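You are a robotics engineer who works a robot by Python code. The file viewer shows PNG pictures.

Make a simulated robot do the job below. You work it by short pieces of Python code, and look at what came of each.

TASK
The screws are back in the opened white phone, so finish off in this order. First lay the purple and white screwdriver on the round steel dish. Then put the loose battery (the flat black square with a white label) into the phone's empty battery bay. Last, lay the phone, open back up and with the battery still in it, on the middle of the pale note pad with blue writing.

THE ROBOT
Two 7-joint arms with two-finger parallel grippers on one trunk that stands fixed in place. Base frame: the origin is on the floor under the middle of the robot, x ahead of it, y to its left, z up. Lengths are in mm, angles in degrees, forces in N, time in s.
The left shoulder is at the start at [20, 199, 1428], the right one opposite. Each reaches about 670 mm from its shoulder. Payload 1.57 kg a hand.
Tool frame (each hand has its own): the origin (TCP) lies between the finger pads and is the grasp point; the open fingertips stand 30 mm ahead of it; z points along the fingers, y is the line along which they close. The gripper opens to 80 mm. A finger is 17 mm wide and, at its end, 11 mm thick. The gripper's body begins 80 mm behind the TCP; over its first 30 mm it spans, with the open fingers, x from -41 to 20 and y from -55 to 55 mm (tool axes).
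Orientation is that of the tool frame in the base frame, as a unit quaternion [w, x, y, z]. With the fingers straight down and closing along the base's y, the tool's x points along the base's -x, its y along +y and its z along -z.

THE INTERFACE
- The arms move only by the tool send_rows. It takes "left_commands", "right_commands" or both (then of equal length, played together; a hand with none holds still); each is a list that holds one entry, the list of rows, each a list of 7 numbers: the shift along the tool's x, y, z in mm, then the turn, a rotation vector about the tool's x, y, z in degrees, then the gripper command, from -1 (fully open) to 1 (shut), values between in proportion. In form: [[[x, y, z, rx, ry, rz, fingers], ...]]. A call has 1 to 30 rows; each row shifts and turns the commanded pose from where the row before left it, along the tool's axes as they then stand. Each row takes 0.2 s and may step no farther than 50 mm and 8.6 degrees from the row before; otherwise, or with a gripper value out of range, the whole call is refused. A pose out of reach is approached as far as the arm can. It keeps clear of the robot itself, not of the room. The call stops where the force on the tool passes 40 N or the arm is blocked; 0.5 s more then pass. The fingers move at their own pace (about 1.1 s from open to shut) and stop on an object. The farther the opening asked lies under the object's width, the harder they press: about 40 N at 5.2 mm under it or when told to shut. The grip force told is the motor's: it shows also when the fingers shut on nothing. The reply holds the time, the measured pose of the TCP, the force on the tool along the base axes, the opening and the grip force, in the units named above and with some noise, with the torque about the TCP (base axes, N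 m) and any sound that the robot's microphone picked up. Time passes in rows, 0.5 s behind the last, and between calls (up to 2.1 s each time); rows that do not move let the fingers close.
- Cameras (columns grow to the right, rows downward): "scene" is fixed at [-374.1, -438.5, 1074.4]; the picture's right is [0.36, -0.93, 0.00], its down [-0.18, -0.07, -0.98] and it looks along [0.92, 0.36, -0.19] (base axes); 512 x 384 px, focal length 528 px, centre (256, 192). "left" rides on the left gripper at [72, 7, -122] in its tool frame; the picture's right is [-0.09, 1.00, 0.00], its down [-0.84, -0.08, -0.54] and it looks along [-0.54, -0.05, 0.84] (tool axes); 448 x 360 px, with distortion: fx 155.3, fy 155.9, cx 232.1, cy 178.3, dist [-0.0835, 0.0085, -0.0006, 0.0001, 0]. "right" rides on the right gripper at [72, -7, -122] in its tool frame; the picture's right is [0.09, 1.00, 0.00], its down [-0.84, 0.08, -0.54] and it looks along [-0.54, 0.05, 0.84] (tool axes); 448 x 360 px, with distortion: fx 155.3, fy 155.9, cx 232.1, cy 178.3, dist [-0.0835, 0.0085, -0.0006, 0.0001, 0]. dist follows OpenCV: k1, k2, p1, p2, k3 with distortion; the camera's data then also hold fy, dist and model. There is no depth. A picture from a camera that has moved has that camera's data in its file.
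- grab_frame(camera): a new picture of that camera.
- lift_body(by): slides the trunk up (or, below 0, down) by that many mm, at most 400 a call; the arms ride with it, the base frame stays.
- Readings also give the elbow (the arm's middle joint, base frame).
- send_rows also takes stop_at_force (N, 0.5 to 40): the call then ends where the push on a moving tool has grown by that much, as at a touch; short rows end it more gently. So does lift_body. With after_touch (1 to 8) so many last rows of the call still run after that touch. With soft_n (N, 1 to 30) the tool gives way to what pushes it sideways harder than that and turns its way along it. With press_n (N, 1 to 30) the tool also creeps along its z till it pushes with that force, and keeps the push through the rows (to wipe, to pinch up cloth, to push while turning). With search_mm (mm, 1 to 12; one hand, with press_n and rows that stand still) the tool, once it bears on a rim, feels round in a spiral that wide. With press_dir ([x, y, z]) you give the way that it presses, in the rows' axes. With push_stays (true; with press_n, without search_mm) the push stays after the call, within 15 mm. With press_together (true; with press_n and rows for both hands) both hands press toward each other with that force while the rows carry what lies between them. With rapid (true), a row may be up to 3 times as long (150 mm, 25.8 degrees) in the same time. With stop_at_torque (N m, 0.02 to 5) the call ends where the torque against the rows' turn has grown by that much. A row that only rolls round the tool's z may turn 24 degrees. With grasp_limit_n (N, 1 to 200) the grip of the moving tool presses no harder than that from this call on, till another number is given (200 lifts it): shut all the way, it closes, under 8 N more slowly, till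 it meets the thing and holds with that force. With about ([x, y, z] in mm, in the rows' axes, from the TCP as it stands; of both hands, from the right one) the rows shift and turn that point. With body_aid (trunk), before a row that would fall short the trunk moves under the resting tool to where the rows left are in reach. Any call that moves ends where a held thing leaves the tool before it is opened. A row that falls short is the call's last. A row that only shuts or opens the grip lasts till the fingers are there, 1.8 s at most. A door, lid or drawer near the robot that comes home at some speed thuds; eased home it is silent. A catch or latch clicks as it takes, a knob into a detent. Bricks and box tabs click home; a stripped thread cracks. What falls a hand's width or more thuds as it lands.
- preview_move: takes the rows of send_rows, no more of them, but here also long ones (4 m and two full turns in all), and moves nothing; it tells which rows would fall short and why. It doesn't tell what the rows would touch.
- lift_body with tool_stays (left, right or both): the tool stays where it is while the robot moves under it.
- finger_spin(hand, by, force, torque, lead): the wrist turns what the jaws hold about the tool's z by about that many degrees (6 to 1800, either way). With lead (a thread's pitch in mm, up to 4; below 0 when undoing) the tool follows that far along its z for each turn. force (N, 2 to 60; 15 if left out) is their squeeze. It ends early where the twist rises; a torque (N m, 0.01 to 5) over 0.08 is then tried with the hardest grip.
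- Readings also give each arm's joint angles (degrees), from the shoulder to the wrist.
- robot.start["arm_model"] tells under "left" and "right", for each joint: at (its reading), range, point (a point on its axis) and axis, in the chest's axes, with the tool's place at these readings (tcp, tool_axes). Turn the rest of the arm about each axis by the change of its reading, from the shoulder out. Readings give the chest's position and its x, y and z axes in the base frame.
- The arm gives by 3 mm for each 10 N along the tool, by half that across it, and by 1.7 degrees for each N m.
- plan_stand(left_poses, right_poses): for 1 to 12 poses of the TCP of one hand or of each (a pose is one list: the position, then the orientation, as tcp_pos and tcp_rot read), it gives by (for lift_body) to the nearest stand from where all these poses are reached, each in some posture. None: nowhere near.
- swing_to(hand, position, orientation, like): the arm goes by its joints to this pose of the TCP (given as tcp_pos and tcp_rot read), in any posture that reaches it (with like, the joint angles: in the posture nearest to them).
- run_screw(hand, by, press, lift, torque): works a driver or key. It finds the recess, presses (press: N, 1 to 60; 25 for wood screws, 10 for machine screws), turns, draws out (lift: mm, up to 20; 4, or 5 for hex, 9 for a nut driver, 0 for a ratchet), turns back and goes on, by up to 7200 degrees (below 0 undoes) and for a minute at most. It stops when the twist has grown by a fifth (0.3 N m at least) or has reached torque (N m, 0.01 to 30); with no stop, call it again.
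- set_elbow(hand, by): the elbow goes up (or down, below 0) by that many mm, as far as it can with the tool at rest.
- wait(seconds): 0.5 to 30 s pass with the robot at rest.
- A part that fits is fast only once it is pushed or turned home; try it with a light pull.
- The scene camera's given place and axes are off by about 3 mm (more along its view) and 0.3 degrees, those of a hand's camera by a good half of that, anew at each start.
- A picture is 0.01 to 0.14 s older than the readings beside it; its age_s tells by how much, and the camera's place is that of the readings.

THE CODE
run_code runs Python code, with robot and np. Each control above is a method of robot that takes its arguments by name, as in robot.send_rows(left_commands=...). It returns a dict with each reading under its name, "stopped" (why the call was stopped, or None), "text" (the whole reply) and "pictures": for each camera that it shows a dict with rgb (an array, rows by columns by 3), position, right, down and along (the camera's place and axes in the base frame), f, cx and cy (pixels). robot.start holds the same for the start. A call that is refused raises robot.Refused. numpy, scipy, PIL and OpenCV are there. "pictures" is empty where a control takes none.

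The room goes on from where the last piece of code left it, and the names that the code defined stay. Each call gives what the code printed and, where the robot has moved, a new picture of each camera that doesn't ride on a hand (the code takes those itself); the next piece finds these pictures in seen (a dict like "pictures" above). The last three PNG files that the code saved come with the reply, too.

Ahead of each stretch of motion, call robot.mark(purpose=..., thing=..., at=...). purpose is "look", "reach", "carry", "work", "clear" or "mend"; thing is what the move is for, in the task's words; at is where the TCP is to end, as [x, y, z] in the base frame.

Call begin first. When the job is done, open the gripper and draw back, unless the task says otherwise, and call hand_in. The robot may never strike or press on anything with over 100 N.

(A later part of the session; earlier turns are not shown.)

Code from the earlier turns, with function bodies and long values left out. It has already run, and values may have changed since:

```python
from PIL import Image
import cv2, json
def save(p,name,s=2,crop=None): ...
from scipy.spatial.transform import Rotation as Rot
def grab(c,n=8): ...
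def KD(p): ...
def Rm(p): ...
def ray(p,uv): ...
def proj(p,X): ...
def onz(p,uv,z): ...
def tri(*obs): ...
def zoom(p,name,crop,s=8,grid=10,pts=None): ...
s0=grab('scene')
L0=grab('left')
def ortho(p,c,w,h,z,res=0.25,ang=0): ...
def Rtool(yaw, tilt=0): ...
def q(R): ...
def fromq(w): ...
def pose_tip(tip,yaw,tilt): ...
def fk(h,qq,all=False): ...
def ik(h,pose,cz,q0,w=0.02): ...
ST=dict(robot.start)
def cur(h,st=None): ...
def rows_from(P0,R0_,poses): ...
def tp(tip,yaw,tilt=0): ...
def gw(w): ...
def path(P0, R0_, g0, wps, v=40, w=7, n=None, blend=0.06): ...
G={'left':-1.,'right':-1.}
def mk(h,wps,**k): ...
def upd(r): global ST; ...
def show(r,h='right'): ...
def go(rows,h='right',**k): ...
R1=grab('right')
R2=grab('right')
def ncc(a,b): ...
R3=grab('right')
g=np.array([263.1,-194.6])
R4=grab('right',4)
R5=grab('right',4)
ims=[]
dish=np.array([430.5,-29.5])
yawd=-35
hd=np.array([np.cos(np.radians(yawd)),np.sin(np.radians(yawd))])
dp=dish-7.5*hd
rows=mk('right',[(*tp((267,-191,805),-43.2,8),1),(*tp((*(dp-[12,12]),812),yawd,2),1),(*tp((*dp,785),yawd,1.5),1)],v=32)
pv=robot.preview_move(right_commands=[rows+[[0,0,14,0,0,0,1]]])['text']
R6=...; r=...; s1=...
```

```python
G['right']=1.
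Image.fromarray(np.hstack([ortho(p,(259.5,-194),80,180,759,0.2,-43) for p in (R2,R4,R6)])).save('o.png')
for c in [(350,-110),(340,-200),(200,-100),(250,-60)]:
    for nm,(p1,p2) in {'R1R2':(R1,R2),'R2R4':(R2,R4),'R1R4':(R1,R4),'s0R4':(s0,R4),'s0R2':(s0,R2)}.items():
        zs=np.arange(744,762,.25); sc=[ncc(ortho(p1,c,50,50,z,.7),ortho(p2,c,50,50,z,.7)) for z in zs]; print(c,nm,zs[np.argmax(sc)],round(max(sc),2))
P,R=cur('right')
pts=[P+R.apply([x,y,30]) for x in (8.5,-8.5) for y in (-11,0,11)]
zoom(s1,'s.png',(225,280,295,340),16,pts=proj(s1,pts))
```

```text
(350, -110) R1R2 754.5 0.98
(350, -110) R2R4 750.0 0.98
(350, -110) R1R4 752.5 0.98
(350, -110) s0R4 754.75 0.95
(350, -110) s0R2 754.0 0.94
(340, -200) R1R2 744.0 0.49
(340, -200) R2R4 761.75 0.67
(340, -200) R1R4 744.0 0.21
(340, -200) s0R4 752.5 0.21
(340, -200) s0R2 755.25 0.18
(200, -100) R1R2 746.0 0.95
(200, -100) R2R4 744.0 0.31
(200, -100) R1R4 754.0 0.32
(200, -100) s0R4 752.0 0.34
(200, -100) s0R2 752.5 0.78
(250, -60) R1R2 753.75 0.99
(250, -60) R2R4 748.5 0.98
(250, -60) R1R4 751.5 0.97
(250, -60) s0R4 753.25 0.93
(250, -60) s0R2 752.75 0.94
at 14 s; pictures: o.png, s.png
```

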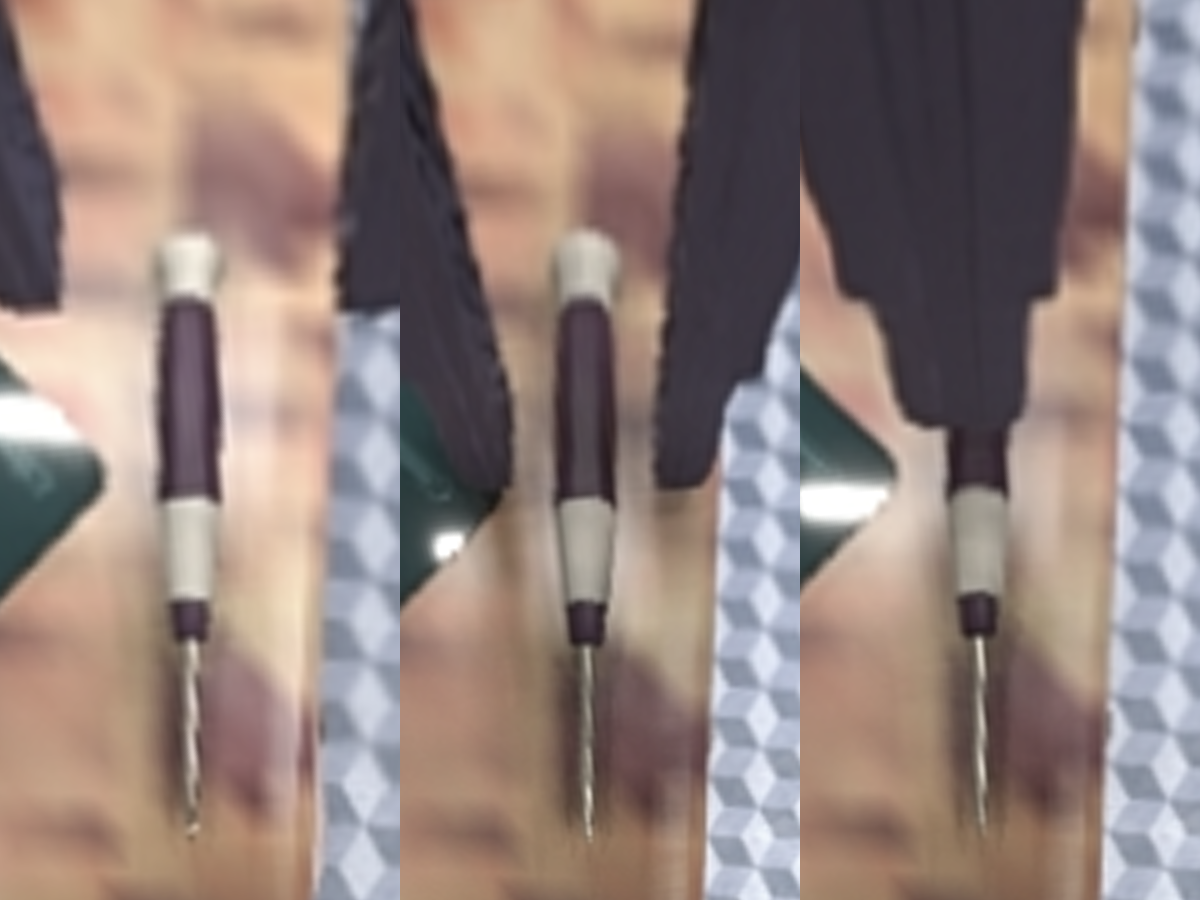

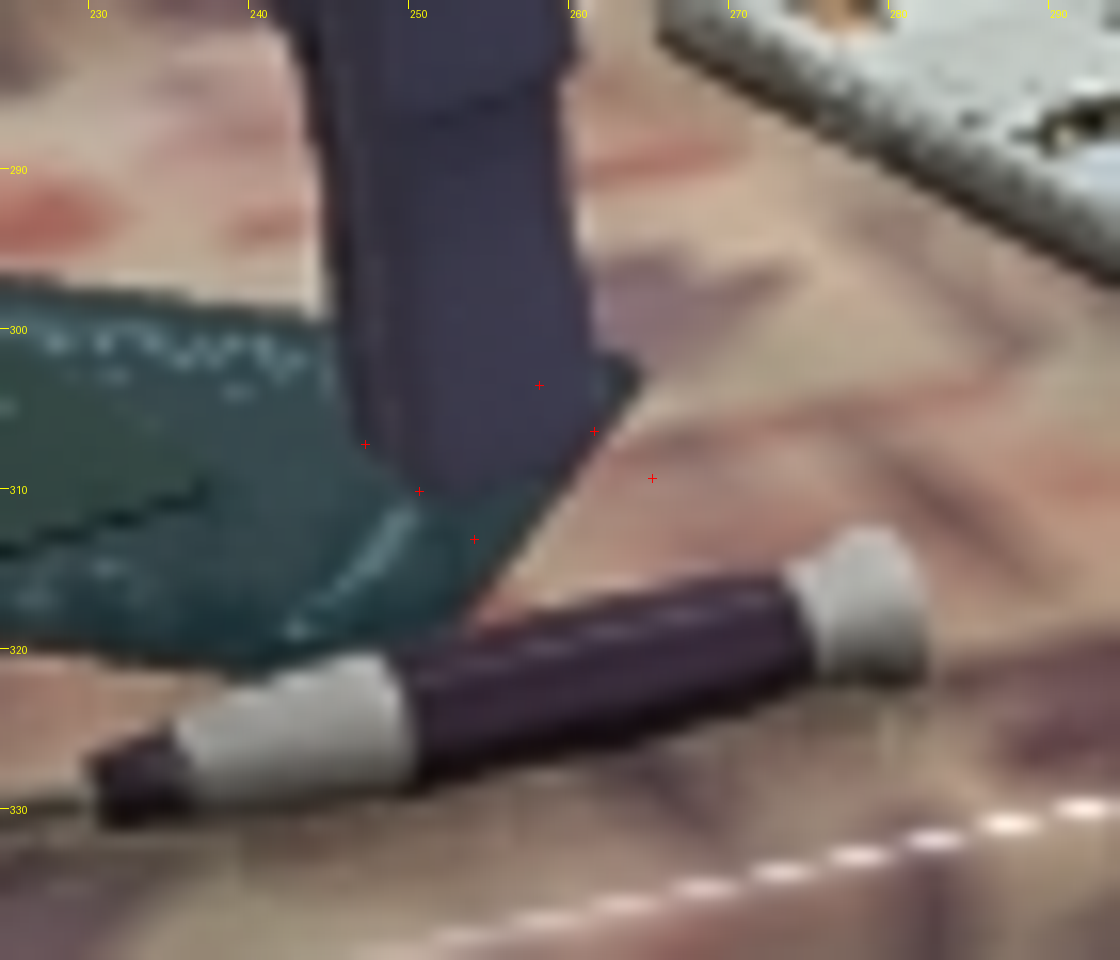

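```python
def tipcam(p):
    # fingertip centre and tool axes as the hand camera's data give them
    Mc=np.array([[0.0913,0.9958,0],[-0.8372,0.0768,-0.5414],[-0.5392,0.0494,0.8407]]);U,_,V=np.linalg.svd(Mc);Mc=U@V
    Rt=Rm(p).T@Mc; return p['position']+Rt@np.array([-72,7,152.]),Rot.from_matrix(Rt)
for p in (R2,R3,R4,R5,R6): print(tipcam(p)[0].round(2))
print([robot.grab_frame(camera='right')['pictures']['right']['position'] for i in range(4)])
robot.mark(purpose='mend',thing='purple and white screwdriver',at=[265.5,-193.5,781.5])
g=np.array([267.4,-195.7])
P,R=cur('right')
rows=rows_from(P,R,[(*tp((266,-193,776),-43.2,6.5),gw(23)),(*tp((*g,772),-43.2,5),gw(23)),(*tp((*g,768),-43.2,5),gw(23))]+[(*tp((*g,z),-43.2,5),gw(23)) for z in (763,758,755,753.5,752,751,750,749,748)])
r=go(rows,stop_at_force=2.5)
R7=grab('right',4); print(tipcam(R7)[0]); s2=grab('scene',4)
zoom(s2,'s.png',(225,290,295,345),16); Image.fromarray(ortho(R7,(259.5,-194),80,180,757,0.2,-43)).save('o.png')
```

```text
[ 258.21 -194.63  823.79]
[ 258.58 -195.11  823.71]
[ 264.35 -192.98  757.91]
[ 265.47 -193.35  759.22]
[ 265.36 -189.42  781.34]
[array([ 192.6, -132.1,  921.9]), array([ 192.6, -132.1,  921.9]), array([ 192.6, -132.1,  921.9]), array([ 192.6, -132.1,  921.9])]
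t 16.2 stop: stopped in row 11 (right hand): the force on the tool changed by as much as was asked; the commanded pose now lies on the row's line, as far along as the tool got | tip [ 269.  -195.7  750.9] yaw -43.5 z [ 0.066 -0.065 -0.996] F [1.0, -0.4, 1.3] T [0.01, -0.01, 0.0] w 23.2 gf 0.1 J [31.1, 47.7, -56.5, 120.6, 46.3, -96.0, 102.6] chest [0.2, -0.4, 1132.5]
   > right joints allow a turn about the tool's z of: [100.0, -290.0]
   > stopped in row 11 (right hand): the force on the tool changed by as much as was asked; the commanded pose now lies on the row's line, as far along as the tool got
[ 269.71084306 -194.75822582  751.64781324]
at 16 s; pictures: scene, s.png, o.png
```

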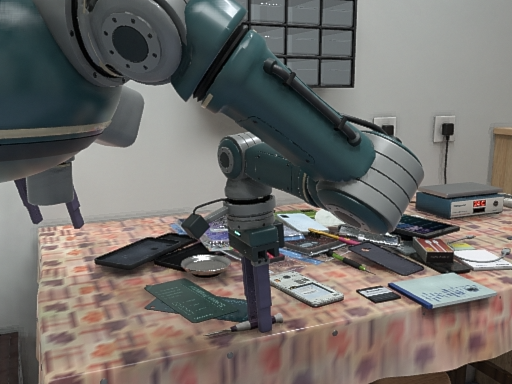

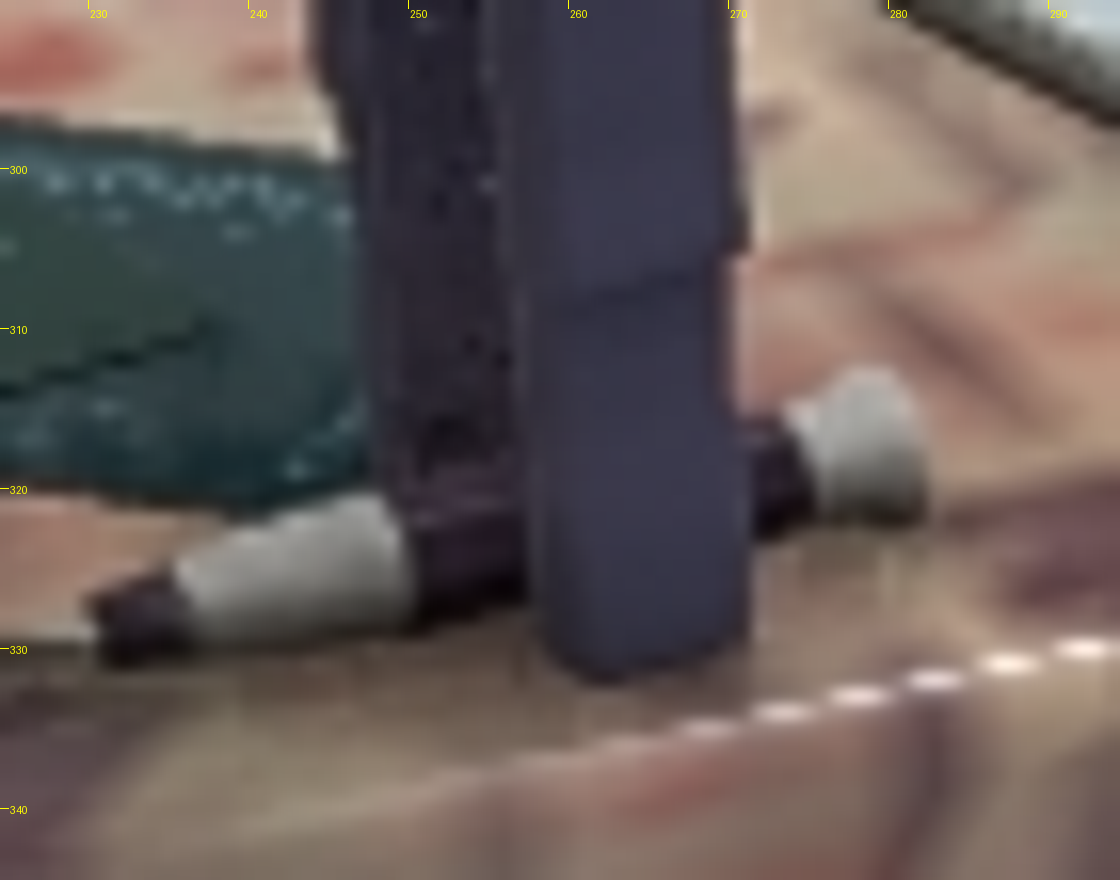

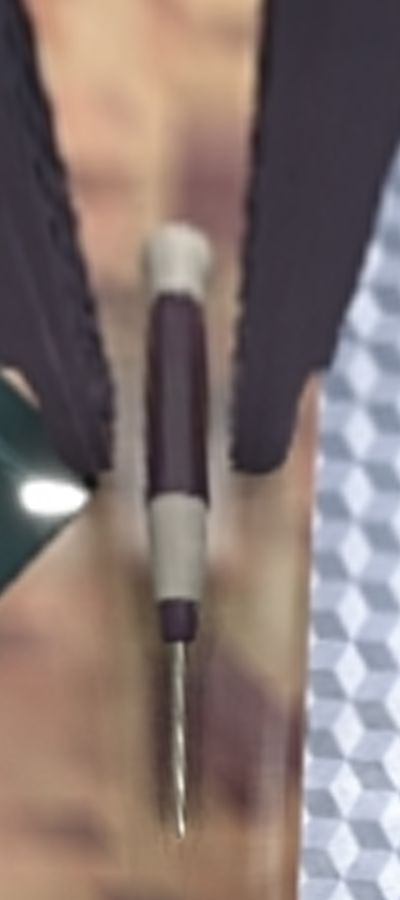

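```python
r=go([[0,-0.8,-0.8,0,0,0,gw(23)],[0,0,0,0,0,0,1.]],grasp_limit_n=20)
R8=grab('right',2); print(tipcam(R8)[0])
# cap end is 36 mm ahead of the finger tips
yawd=-35; hd=np.array([np.cos(np.radians(yawd)),np.sin(np.radians(yawd))]); dp=dish-6*hd
rows=mk('right',[(*tp((270,-193,800),-43.2,5),1),(*tp((*(dp-[12,12]),808),yawd,1),1),(*tp((*dp,780),yawd,0),1)],v=32)
pv=robot.preview_move(right_commands=[rows+[[0,0,16,0,0,0,1]]])['text']; print(len(rows),pv)
if 'every row' in pv and 11<r['right_width']<14:
    robot.mark(purpose='carry',thing='purple and white screwdriver',at=[*map(float,dp),796.])
    r=go(rows); R6=grab('right',6); save(R6,'r.png',2.5); s1=grab('scene',4); zoom(s1,'s.png',(150,215,270,295),10)
print(dp)
```

```text
t 17.5 stop: None | tip [ 268.7 -195.7  752.7] yaw -43.6 z [ 0.069 -0.064 -0.996] F [0.4, -0.2, -0.2] T [0.03, -0.03, 0.02] w 12.2 gf 18.1 J [31.1, 48.0, -56.3, 121.2, 46.5, -96.3, 102.9] chest [0.1, -0.4, 1132.5]
   > right joints allow a turn about the tool's z of: [90.0, -290.0]
[ 269.07808737 -196.70973466  754.21969927]
11 every row is in reach
t 19.9 stop: stopped in row 11 (right hand): the held thing left the tool; the commanded pose is now the measured one | tip [401.7 -52.3 804.8] yaw -35.7 z [ 0.005 -0.01  -1.   ] F [-0.2, -0.2, -0.7] T [0.03, 0.0, 0.0] w 0.0 gf 30.8 J [62.8, 6.4, -63.2, 64.2, 54.8, -97.3, 84.8] chest [0.2, -0.5, 1132.4]
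   > right joints allow a turn about the tool's z of: [110.0, -260.0]
   > stopped in row 11 (right hand): the held thing left the tool; the commanded pose is now the measured one
[425.58508773 -26.05854138]
at 20 s; pictures: scene, r.png, s.png
```

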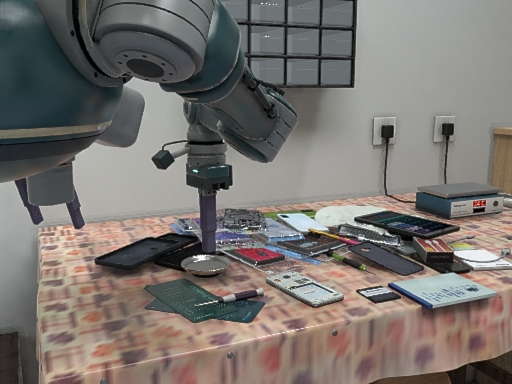

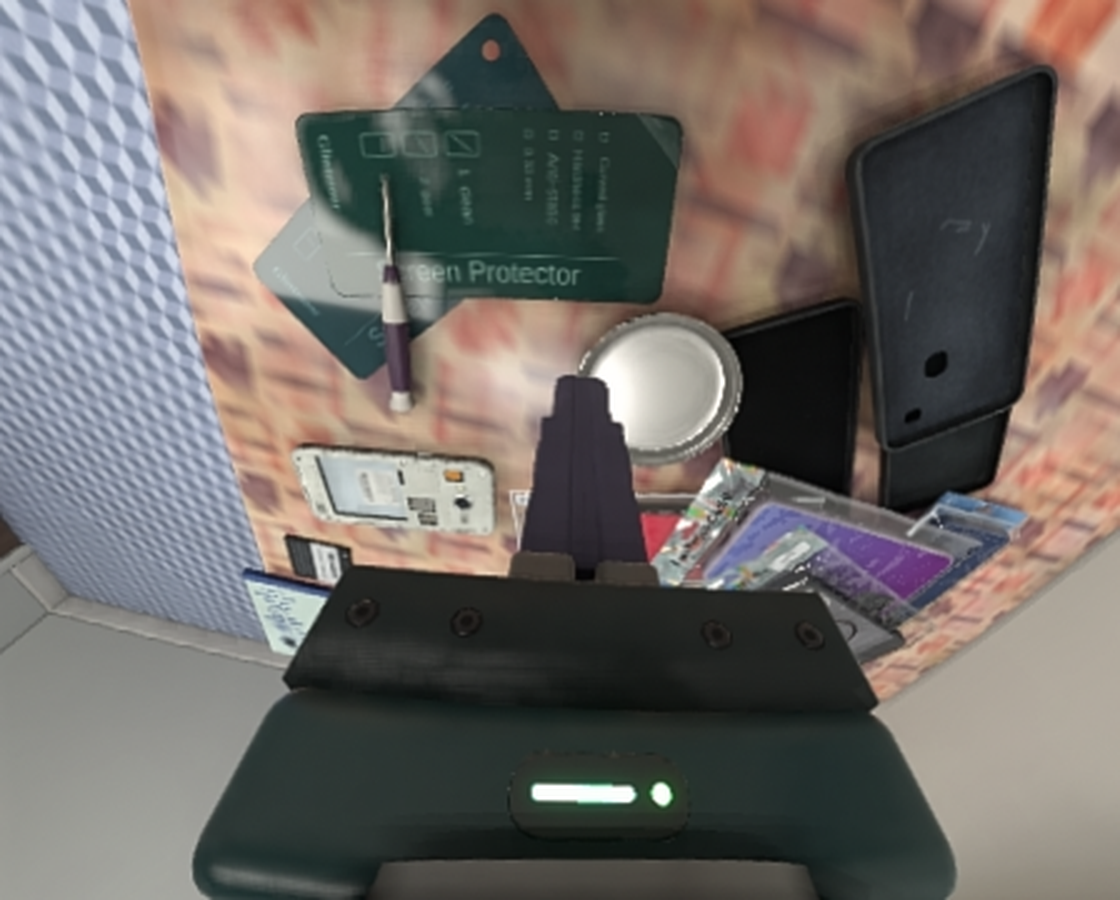

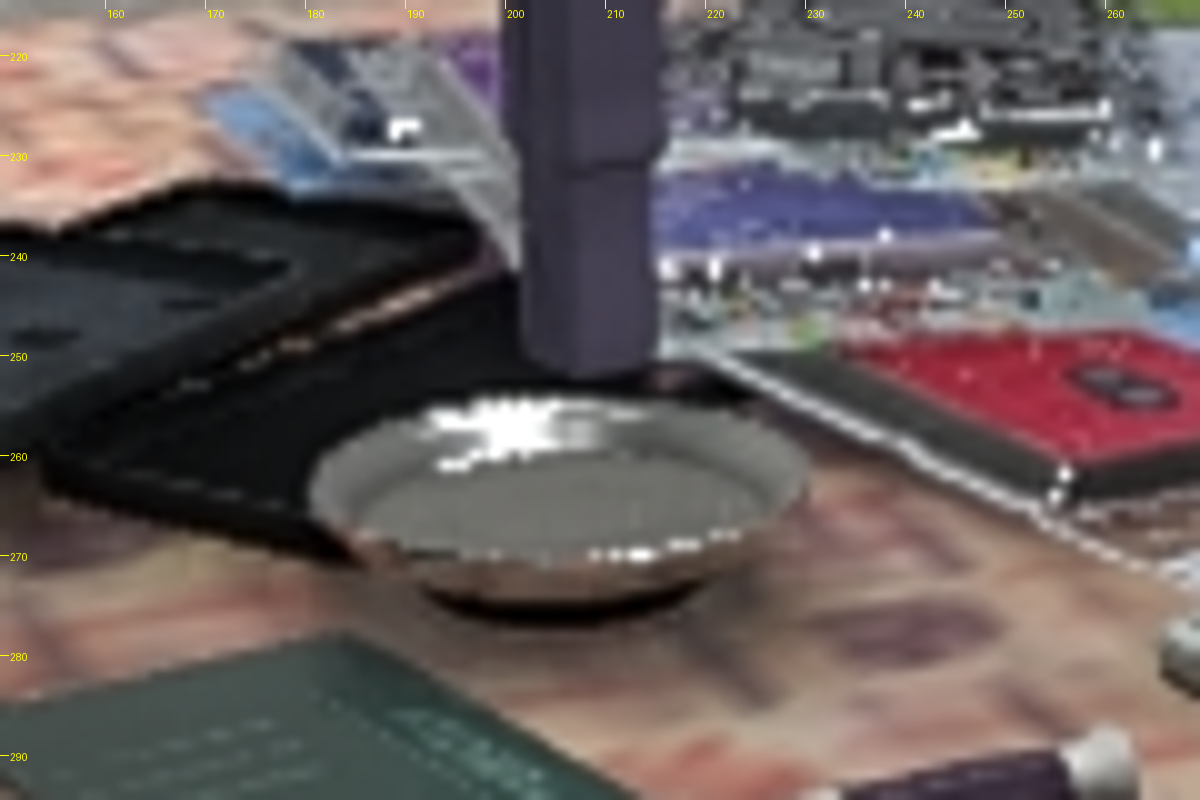

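```python
G['right']=1.
R9=grab('right',12); s3=grab('scene',12); L9=grab('left',12)
def enh(p,g=0.5):
    q_=dict(p); q_['rgb']=(255*(p['rgb']/255.)**g).astype(np.uint8); return q_
Image.fromarray(np.hstack([np.array(Image.fromarray(enh(p)['rgb']).crop((205,135,260,200)).resize((495,585),Image.BICUBIC)) for p in (R7,R8,R9)])).save('a.png')
save(enh(L9,.7),'l.png',2.5)
Image.fromarray(np.hstack([ortho(p,(325,-135),130,190,759,0.25,-43) for p in (R9,s3)])).save('o.png')
```

```text
at 20 s; pictures: a.png, l.png, o.png
```

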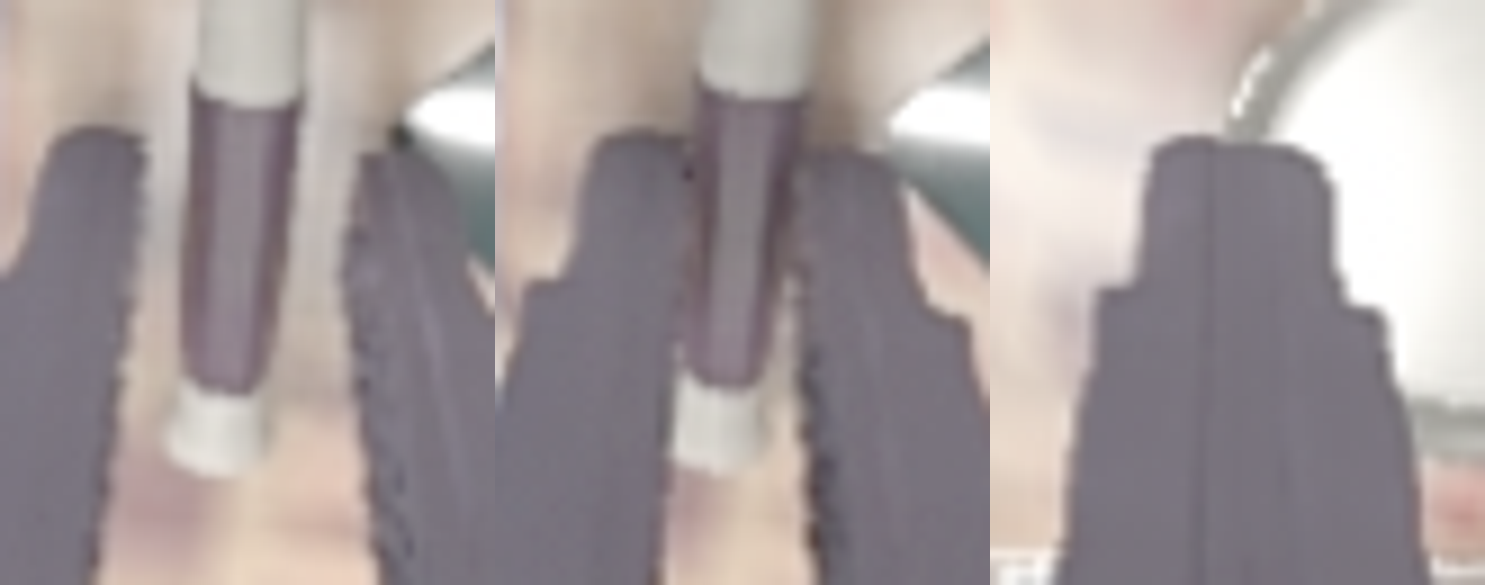

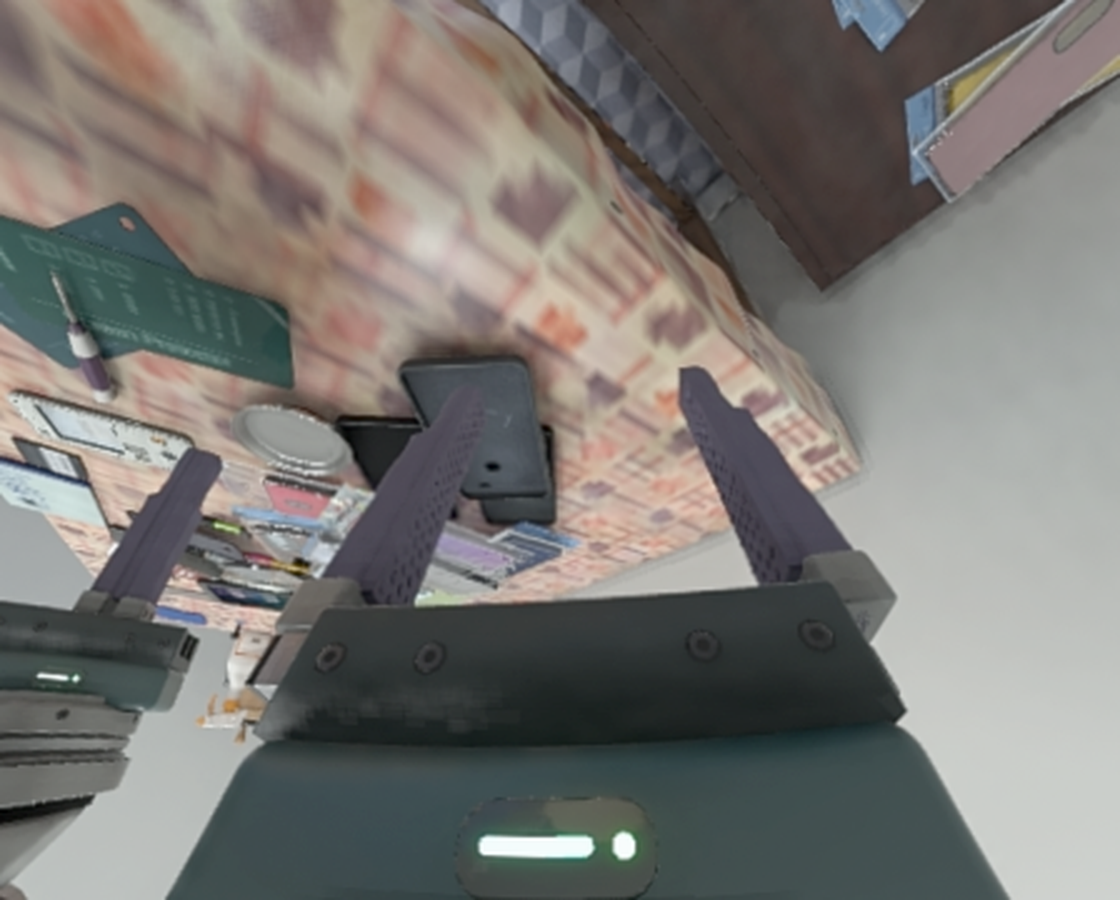

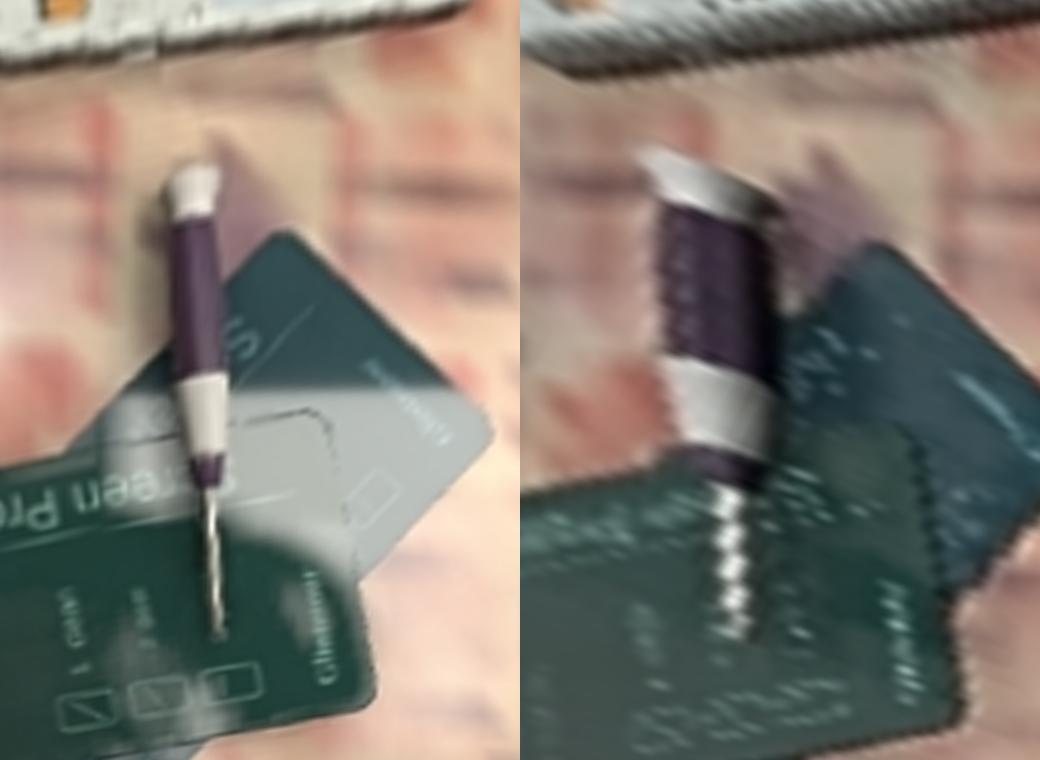

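```python
print([repr(x[6]) for x in rows])
def tipfk(J,ch):
    P,Rt=fk('right',J); return (P+Rt@[0,0,30]+np.array(ch)).round(1)
for J,ch in [([31.2, 47.4, -58.3, 124.3, 43.3, -98.5, 105.9],[-0.5, 0.1, 1132.6]),([31.2, 47.5, -58.3, 124.4, 43.4, -98.6, 105.9],[-0.5, 0.0, 1132.6]),([33.7, 47.2, -56.5, 127.4, 46.6, -102.7, 107.1],[-1.5, -0.3, 1132.4]),([31.1, 47.7, -56.5, 120.6, 46.3, -96.0, 102.6],[0.2, -0.4, 1132.5]),([31.1, 48.0, -56.3, 121.2, 46.5, -96.3, 102.9],[0.1, -0.4, 1132.5]),([62.8, 6.4, -63.2, 64.2, 54.8, -97.3, 84.8],[0.2, -0.5, 1132.4])]: print(tipfk(J,ch))
print(ST['text'])
zoom(R9,'a.png',(130,60,190,175),9); zoom(s3,'s.png',(185,275,275,315),14); zoom(L9,'l.png',(10,100,70,170),12)
```

```text
['0.9999999999999998', '0.9999999999999998', '0.9999999999999998', '0.9999999999999998', '0.9999999999999998', '0.9999999999999998', '0.9999999999999998', '0.9999999999999998', '0.9999999999999998', '0.9999999999999998', '1.0']
[ 264.  -193.3  757. ]
[ 263.4 -193.9  757.2]
[ 264.7 -190.2  779.4]
[ 270.  -196.3  751.6]
[ 269.1 -196.9  753.7]
[401.4 -52.4 805.3]
t: 19.9
left_tcp_pos: [330.7, 211.2, 869.4]
left_tcp_rot: [0.174, 0.003, 0.985, -0.001]
left_ft_force: [-0.4, 0.5, -0.5]
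left_ft_torque: [0.0, -0.04, 0.02]
left_width: 80.2
left_grip_force: 0.1
left_joint angles: [58.1, 61.9, -70.9, 128.4, 54.9, -82.8, 64.4]
left_elbow: [141.2, 397.2, 1067.8]
right_tcp_pos: [401.5, -52.0, 834.8]
right_tcp_rot: [0.004, 0.307, 0.952, -0.004]
right_ft_force: [-0.2, -0.2, -0.7]
right_ft_torque: [0.03, 0.0, 0.0]
right_width: 0.0
right_grip_force: 30.8
right_joint angles: [62.8, 6.4, -63.2, 64.2, 54.8, -97.3, 84.8]
right_elbow: [237.8, -202.3, 1034.1]
right joints allow a turn about the tool's z of: [110.0, -260.0]
trunk travel left (down, up): [-507.0, 733.0]
chest position: [0.2, -0.5, 1132.4]
chest axes: [[1.0, 0.0, -0.0001], [0.0, 1.0, -0.0001], [0.0001, 0.0001, 1.0]]
stopped in row 11 (right hand): the held thing left the tool; the commanded pose is now the measured one
at 20 s; pictures: a.png, s.png, l.png
```

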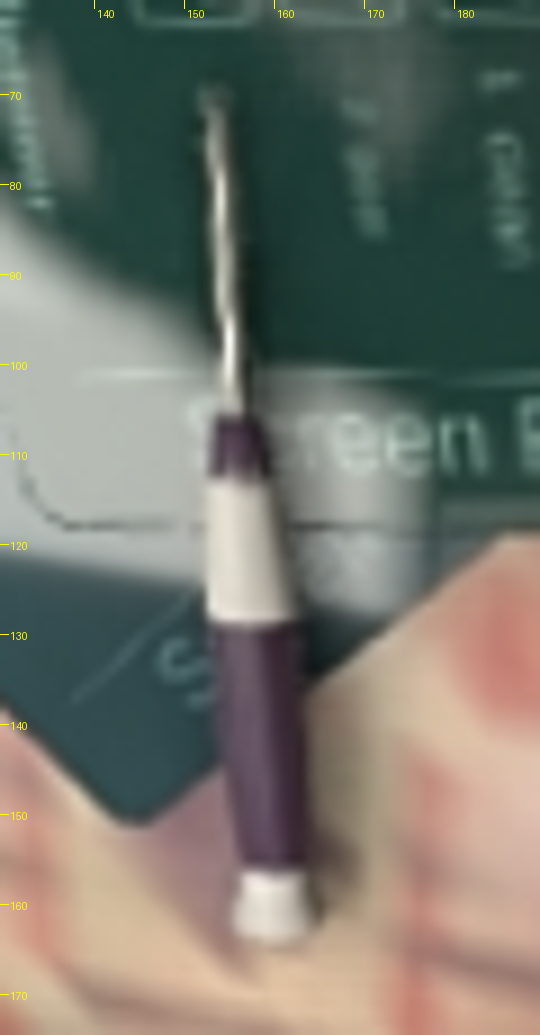

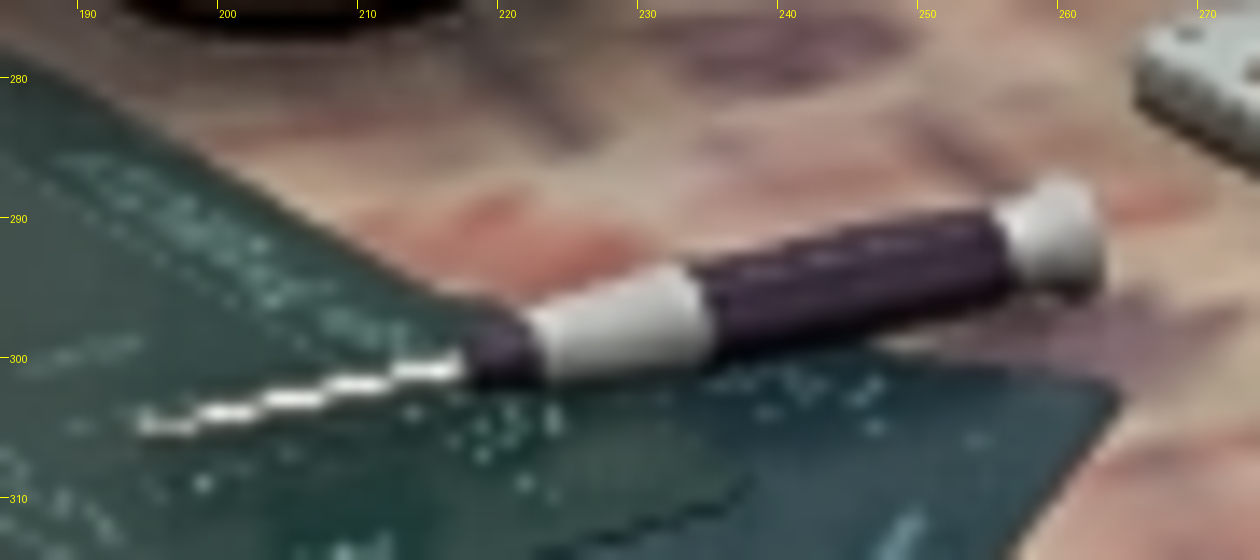

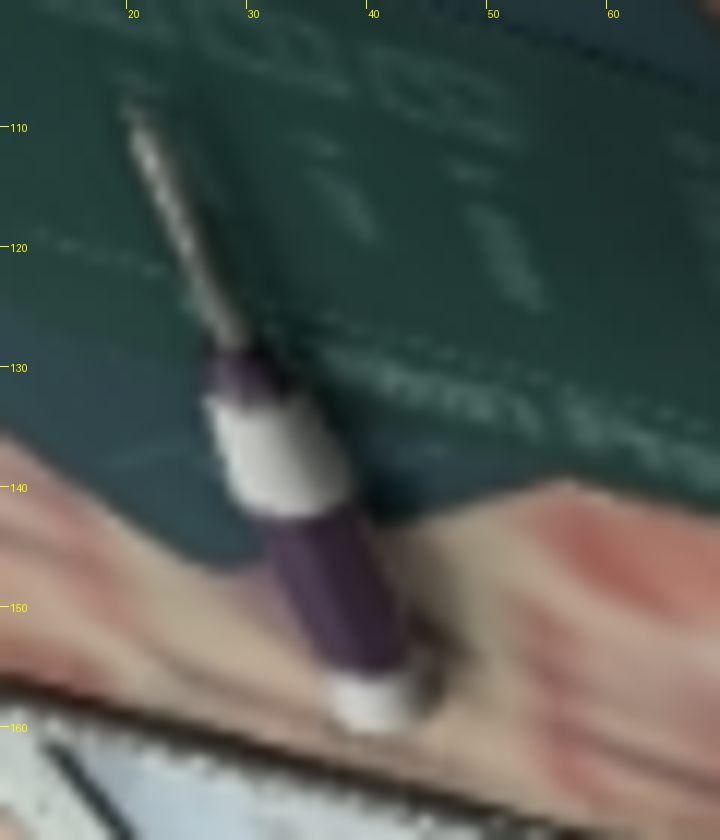

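```python
def rows_from(P0,R0_,poses):
    rows=[];P,R=np.array(P0,float),R0_
    for Pn,Rn,g in poses:
        d=R.inv().apply(np.array(Pn)-P); rv=np.degrees((R.inv()*Rn).as_rotvec())
        rows.append([float(x) for x in (*d,*rv,round(g,4))]); P,R=np.array(Pn,float),Rn
    return rows
a=onz(R9,(157.8,129),757);b=onz(R9,(159.8,156.5),757);c=onz(R9,(155.8,105.5),756); print(a,b,c)
print(tri((R9,(157.8,129)),(L9,(35.5,142))),tri((R9,(159.8,156.5)),(L9,(40,155.5))))
d=(b-c)[:2];d/=np.linalg.norm(d);yaw=np.degrees(np.arctan2(d[1],d[0])); g=a[:2]+10.5*d; print(yaw,g)
robot.mark(purpose='mend',thing='purple and white screwdriver',at=[*map(float,g),780.5])
rows=mk('right',[(*tp((*(g+[4,5]),797),yaw,2),gw(24)),(*tp((*g,772),yaw,2),gw(24))],v=30)
for x in rows: x[6]=round(gw(24),4)
r=go(rows); R10=grab('right',6); print(tipcam(R10)[0])
Image.fromarray(ortho(R10,g,80,180,757,0.2,yaw)).save('o.png')
```

```text
[ 336.1083082  -126.17792947  757.        ] [ 366.5194804  -152.09274072  757.        ] [ 313.42545224 -108.40398235  756.        ]
(array([ 334.9, -124.4,  761.5]), [array([-1.1, -0.5]), array([1.1, 0.4])]) (array([ 364. , -149.9,  761.9]), [array([-1.5, -0.6]), array([1.4, 0.5])])
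-39.449473215317084 [ 344.21625295 -132.84960332]
t 21.5 stop: None | tip [ 342.5 -134.3  773.8] yaw -39.4 z [ 0.027 -0.025 -0.999] F [0.0, -0.5, -0.6] T [-0.01, 0.0, 0.0] w 24.1 gf 0.1 J [48.2, 29.6, -60.8, 96.7, 52.9, -98.3, 94.1] chest [0.2, -0.4, 1132.4]
   > right joints allow a turn about the tool's z of: [100.0, -280.0]
[ 343.1358426  -133.72854207  773.04736116]
at 22 s; pictures: scene, o.png
```

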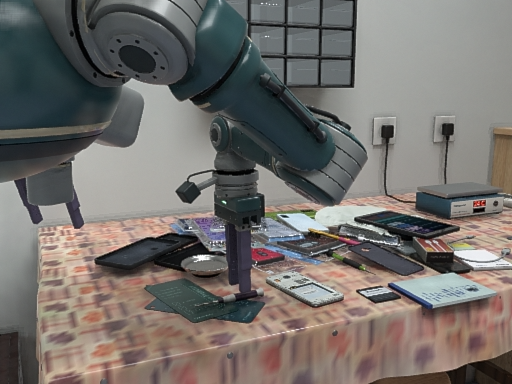

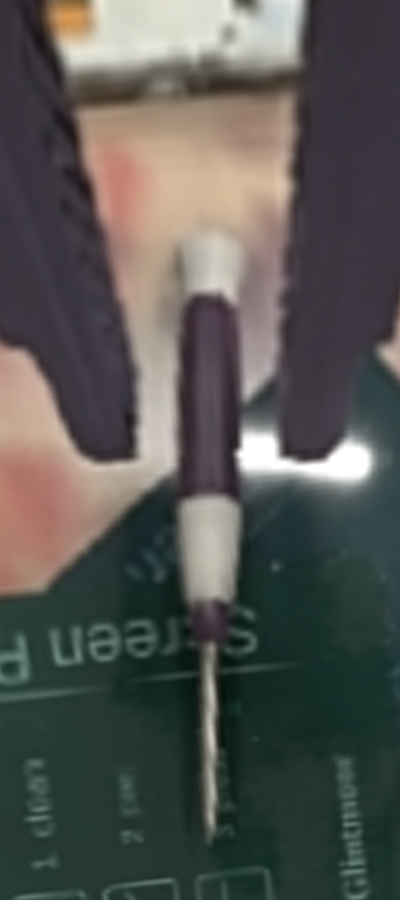

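```python
P,R=cur('right'); t0=P+R.apply([0,0,30]); g2=t0[:2]+2*d
rows=rows_from(P,R,[(*tp((*g2,z),yaw,2),gw(24)) for z in (769,764,759,755.5,753.5,752,751,750,749,748,747)])
r=go(rows,stop_at_force=3)
print(tipfk(r['right_joint angles'],r['chest position']))
r=go([[0,0,0,0,0,0,1.]],grasp_limit_n=12)
print(tipfk(r['right_joint angles'],r['chest position']))
R11=grab('right',6); s4=grab('scene',6); print(tipcam(R11)[0])
zoom(enh(R11,.6),'a.png',(205,110,260,200),10); zoom(enh(s4,.7),'s.png',(205,270,275,315),16)
```

```text
t 23.6 stop: stopped in row 8 (right hand): the force on the tool changed by as much as was asked; the commanded pose now lies on the row's line, as far along as the tool got | tip [ 344.3 -134.7  751.2] yaw -39.4 z [ 0.027 -0.025 -0.999] F [0.3, 0.5, 0.5] T [0.0, 0.02, 0.0] w 24.1 gf 0.1 J [46.3, 28.8, -62.0, 93.3, 50.7, -94.8, 92.5] chest [0.3, -0.4, 1132.4]
   > right joints allow a turn about the tool's z of: [130.0, -280.0]
   > stopped in row 8 (right hand): the force on the tool changed by as much as was asked; the commanded pose now lies on the row's line, as far along as the tool got
[ 343.9 -135.1  750.9]
t 24.9 stop: None | tip [ 344.3 -134.7  751.2] yaw -39.4 z [ 0.027 -0.02  -0.999] F [0.6, -0.3, -0.6] T [0.02, -0.02, 0.0] w 12.7 gf 10.1 J [46.3, 28.9, -61.8, 93.3, 50.9, -94.7, 92.4] chest [0.2, -0.4, 1132.4]
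   > right joints allow a turn about the tool's z of: [130.0, -280.0]
[ 344.2 -134.9  751.4]
[ 344.76281102 -133.3785787   751.78185501]
at 25 s; pictures: scene, a.png, s.png
```

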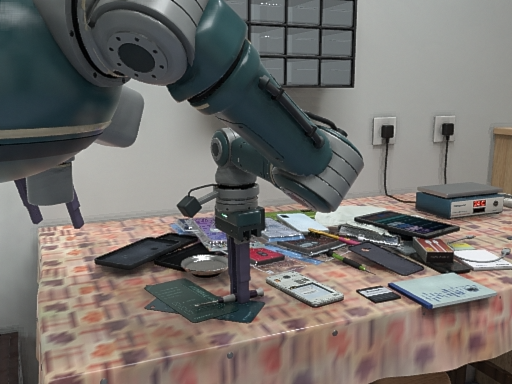

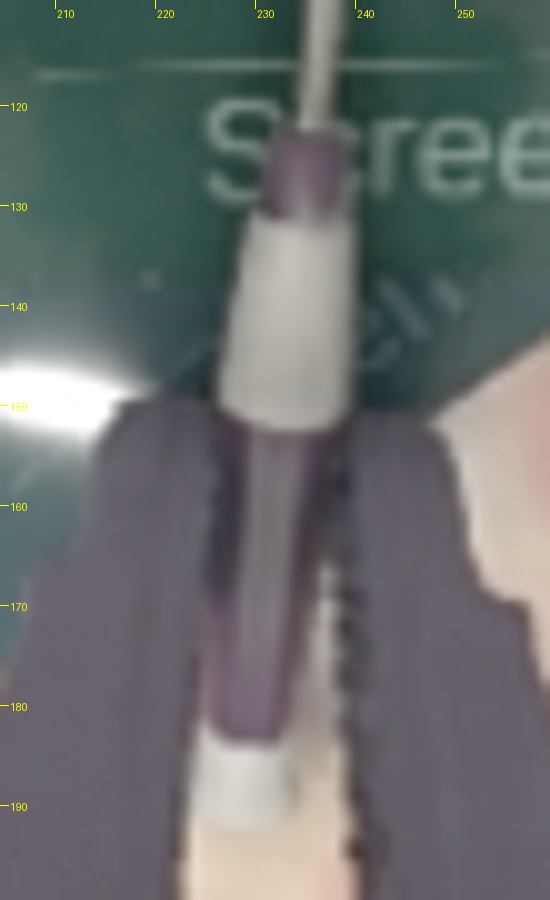

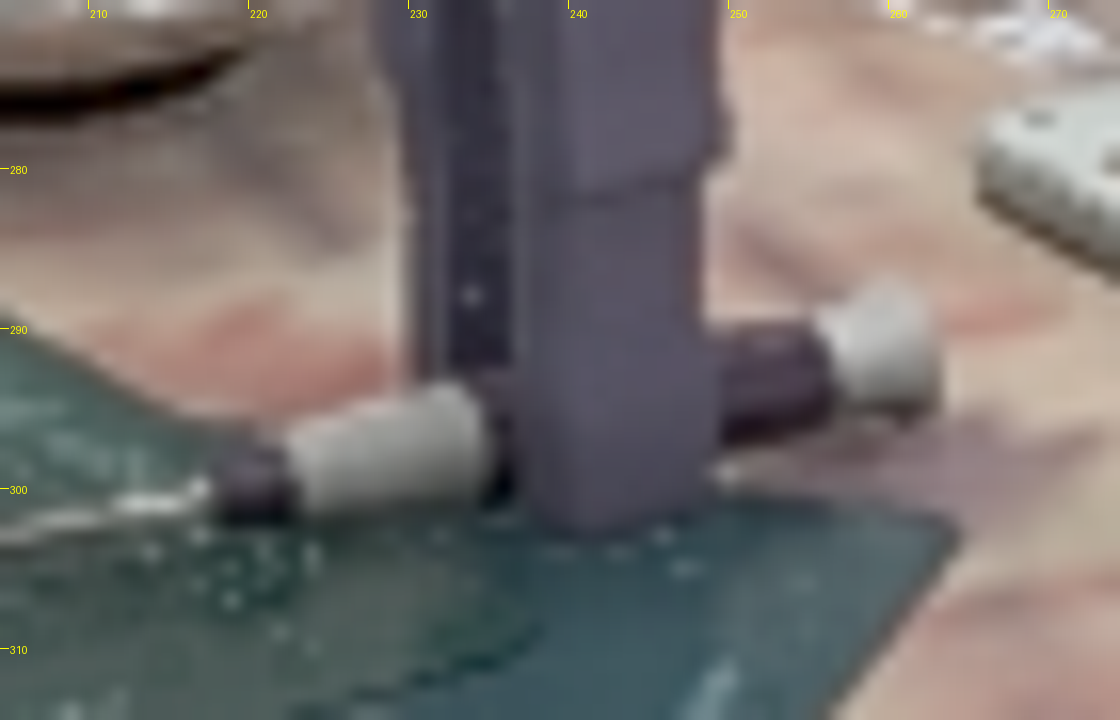

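```python
yawd=-32; hd=np.array([np.cos(np.radians(yawd)),np.sin(np.radians(yawd))]); dp=dish-11*hd
P,R=cur('right'); t0=P+R.apply([0,0,30])
rows=mk('right',[(*tp((t0[0]+3,t0[1]+3,786),yaw,2),1),(*tp((*(dp-[8,10]),789),yawd,-1.5),1),(*tp((*dp,777),yawd,-2),1)],v=24)
pv=robot.preview_move(right_commands=[rows+[[0,0,10,0,0,0,1]]])['text']; print(len(rows),pv,[x[6] for x in rows])
if 'every row' in pv:
    robot.mark(purpose='carry',thing='purple and white screwdriver',at=[*map(float,dp),798.5])
    r=go(rows); R12=grab('right',6); save(R12,'r.png',2.5); s5=grab('scene',4); zoom(s5,'s.png',(150,225,250,290),12)
    Image.fromarray(ortho(R12,dish,130,190,773,0.25,yawd)).save('o.png')
print(dp)
```

```text
9 every row is in reach [1.0, 1.0, 1.0, 1.0, 1.0, 1.0, 1.0, 1.0, 1.0]
t 27.4 stop: None | tip [420.8 -24.4 776.7] yaw -32.0 z [-0.032  0.018 -0.999] F [0.1, -0.1, 0.3] T [0.0, 0.02, 0.03] w 12.7 gf 9.7 J [66.7, -9.0, -61.8, 30.5, 53.4, -85.8, 67.3] chest [0.2, -0.3, 1132.4]
   > right joints allow a turn about the tool's z of: [110.0, -240.0]
[421.17147094 -23.67088809]
at 27 s; pictures: scene, r.png, s.png, o.png
```

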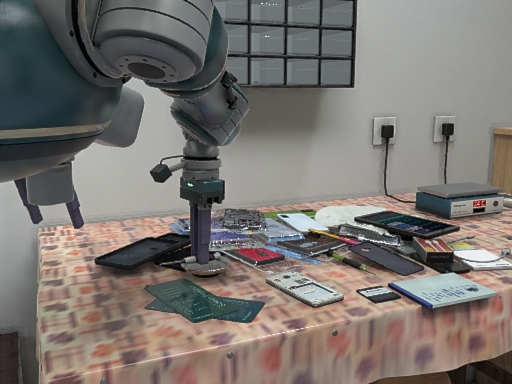

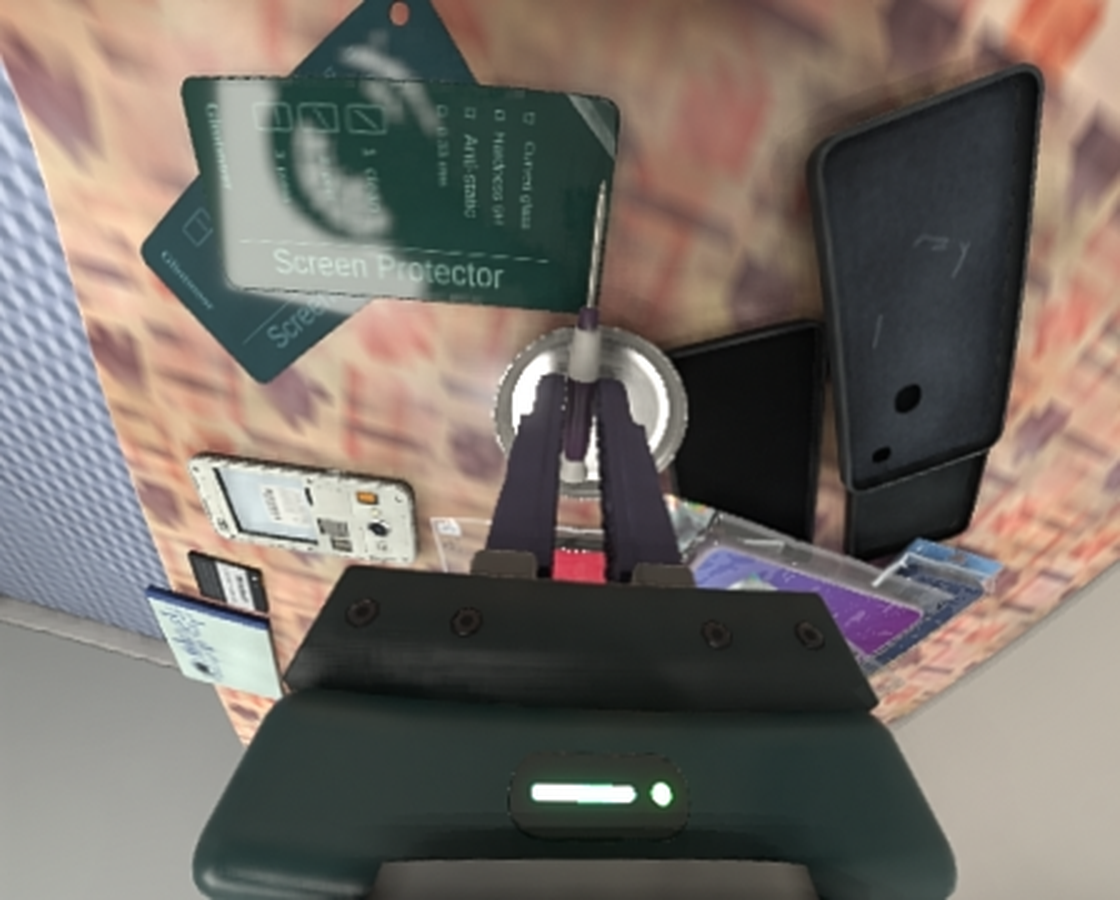

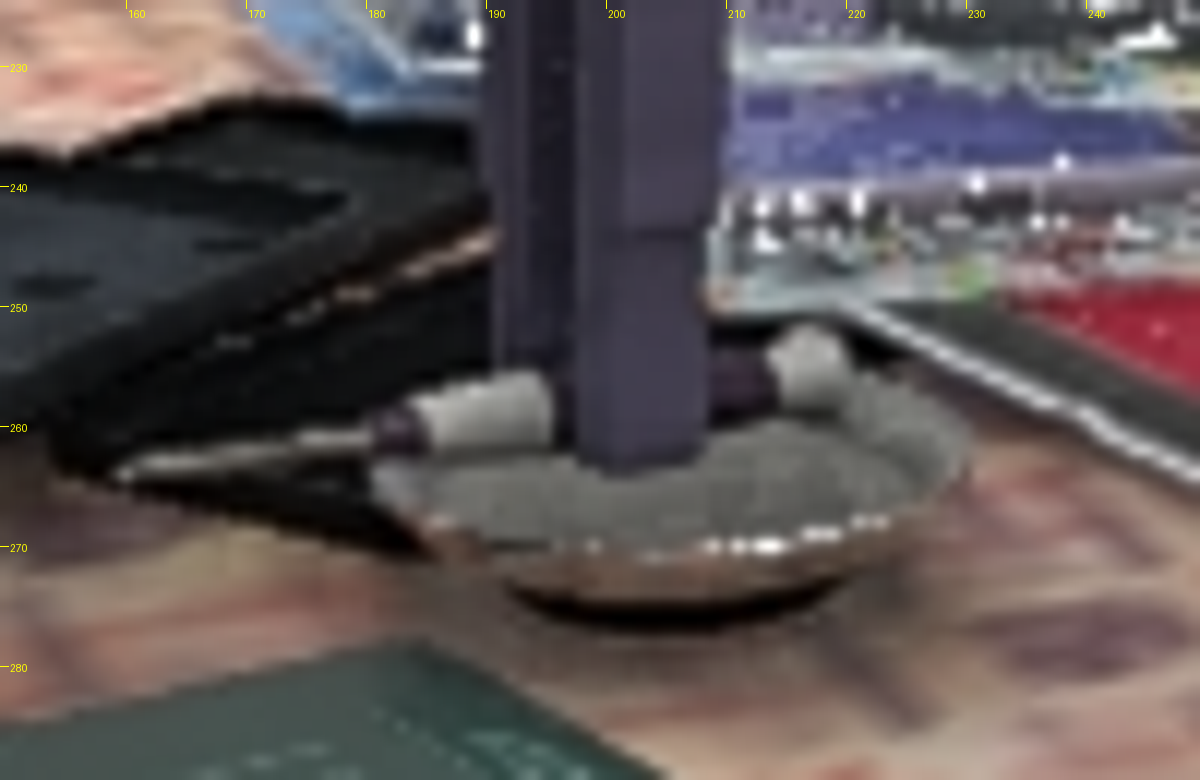

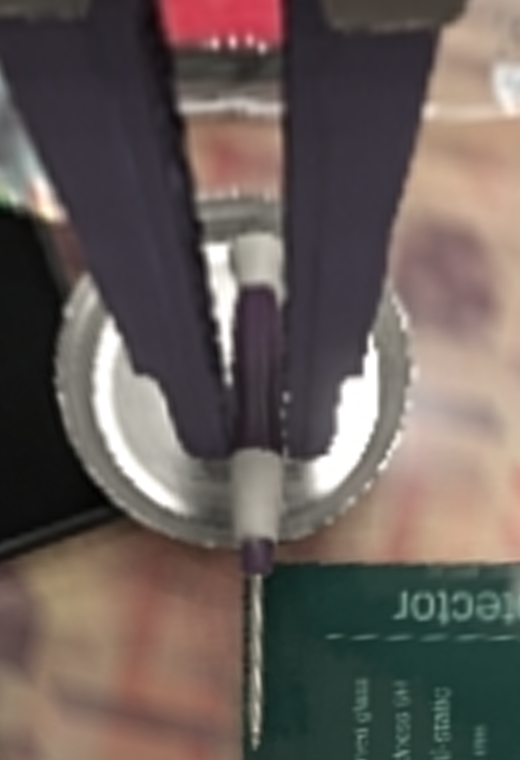

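```python
ly=np.array([-hd[1],hd[0]]); P,R=cur('right'); t0=P+R.apply([0,0,30]); dp2=t0[:2]+5*ly+2*hd
rows=rows_from(P,R,[(*tp((*(t0[:2]*.4+dp2*.6),775.5),yawd,-1.8),1),(*tp((*dp2,773.5),yawd,-1.5),1)]+[(*tp((*dp2,z),yawd,-1.5),1) for z in (771.5,770,768.5,767,766)])
pv=robot.preview_move(right_commands=[rows])['text']; print(pv)
if 'every row' in pv:
    r=go(rows,stop_at_force=2); R13=grab('right',4); s5=grab('scene',4); zoom(s5,'s.png',(150,225,250,290),12)
    Image.fromarray(ortho(R13,dish,130,190,773,0.25,yawd)).save('o.png')
```

```text
every row is in reach
t 29.6 stop: stopped in row 7 (right hand): the force on the tool changed by as much as was asked; the commanded pose now lies on the row's line, as far along as the tool got | tip [425.7 -20.7 767.7] yaw -32.0 z [-0.015  0.013 -1.   ] F [0.0, -0.5, 0.9] T [0.0, 0.0, 0.0] w 12.7 gf 9.6 J [68.6, -15.0, -60.9, 17.1, 52.4, -80.1, 62.2] chest [-0.1, -0.6, 1133.2]
   > right joints allow a turn about the tool's z of: [110.0, -230.0]
   > stopped in row 7 (right hand): the force on the tool changed by as much as was asked; the commanded pose now lies on the row's line, as far along as the tool got
at 30 s; pictures: scene, s.png, o.png
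```

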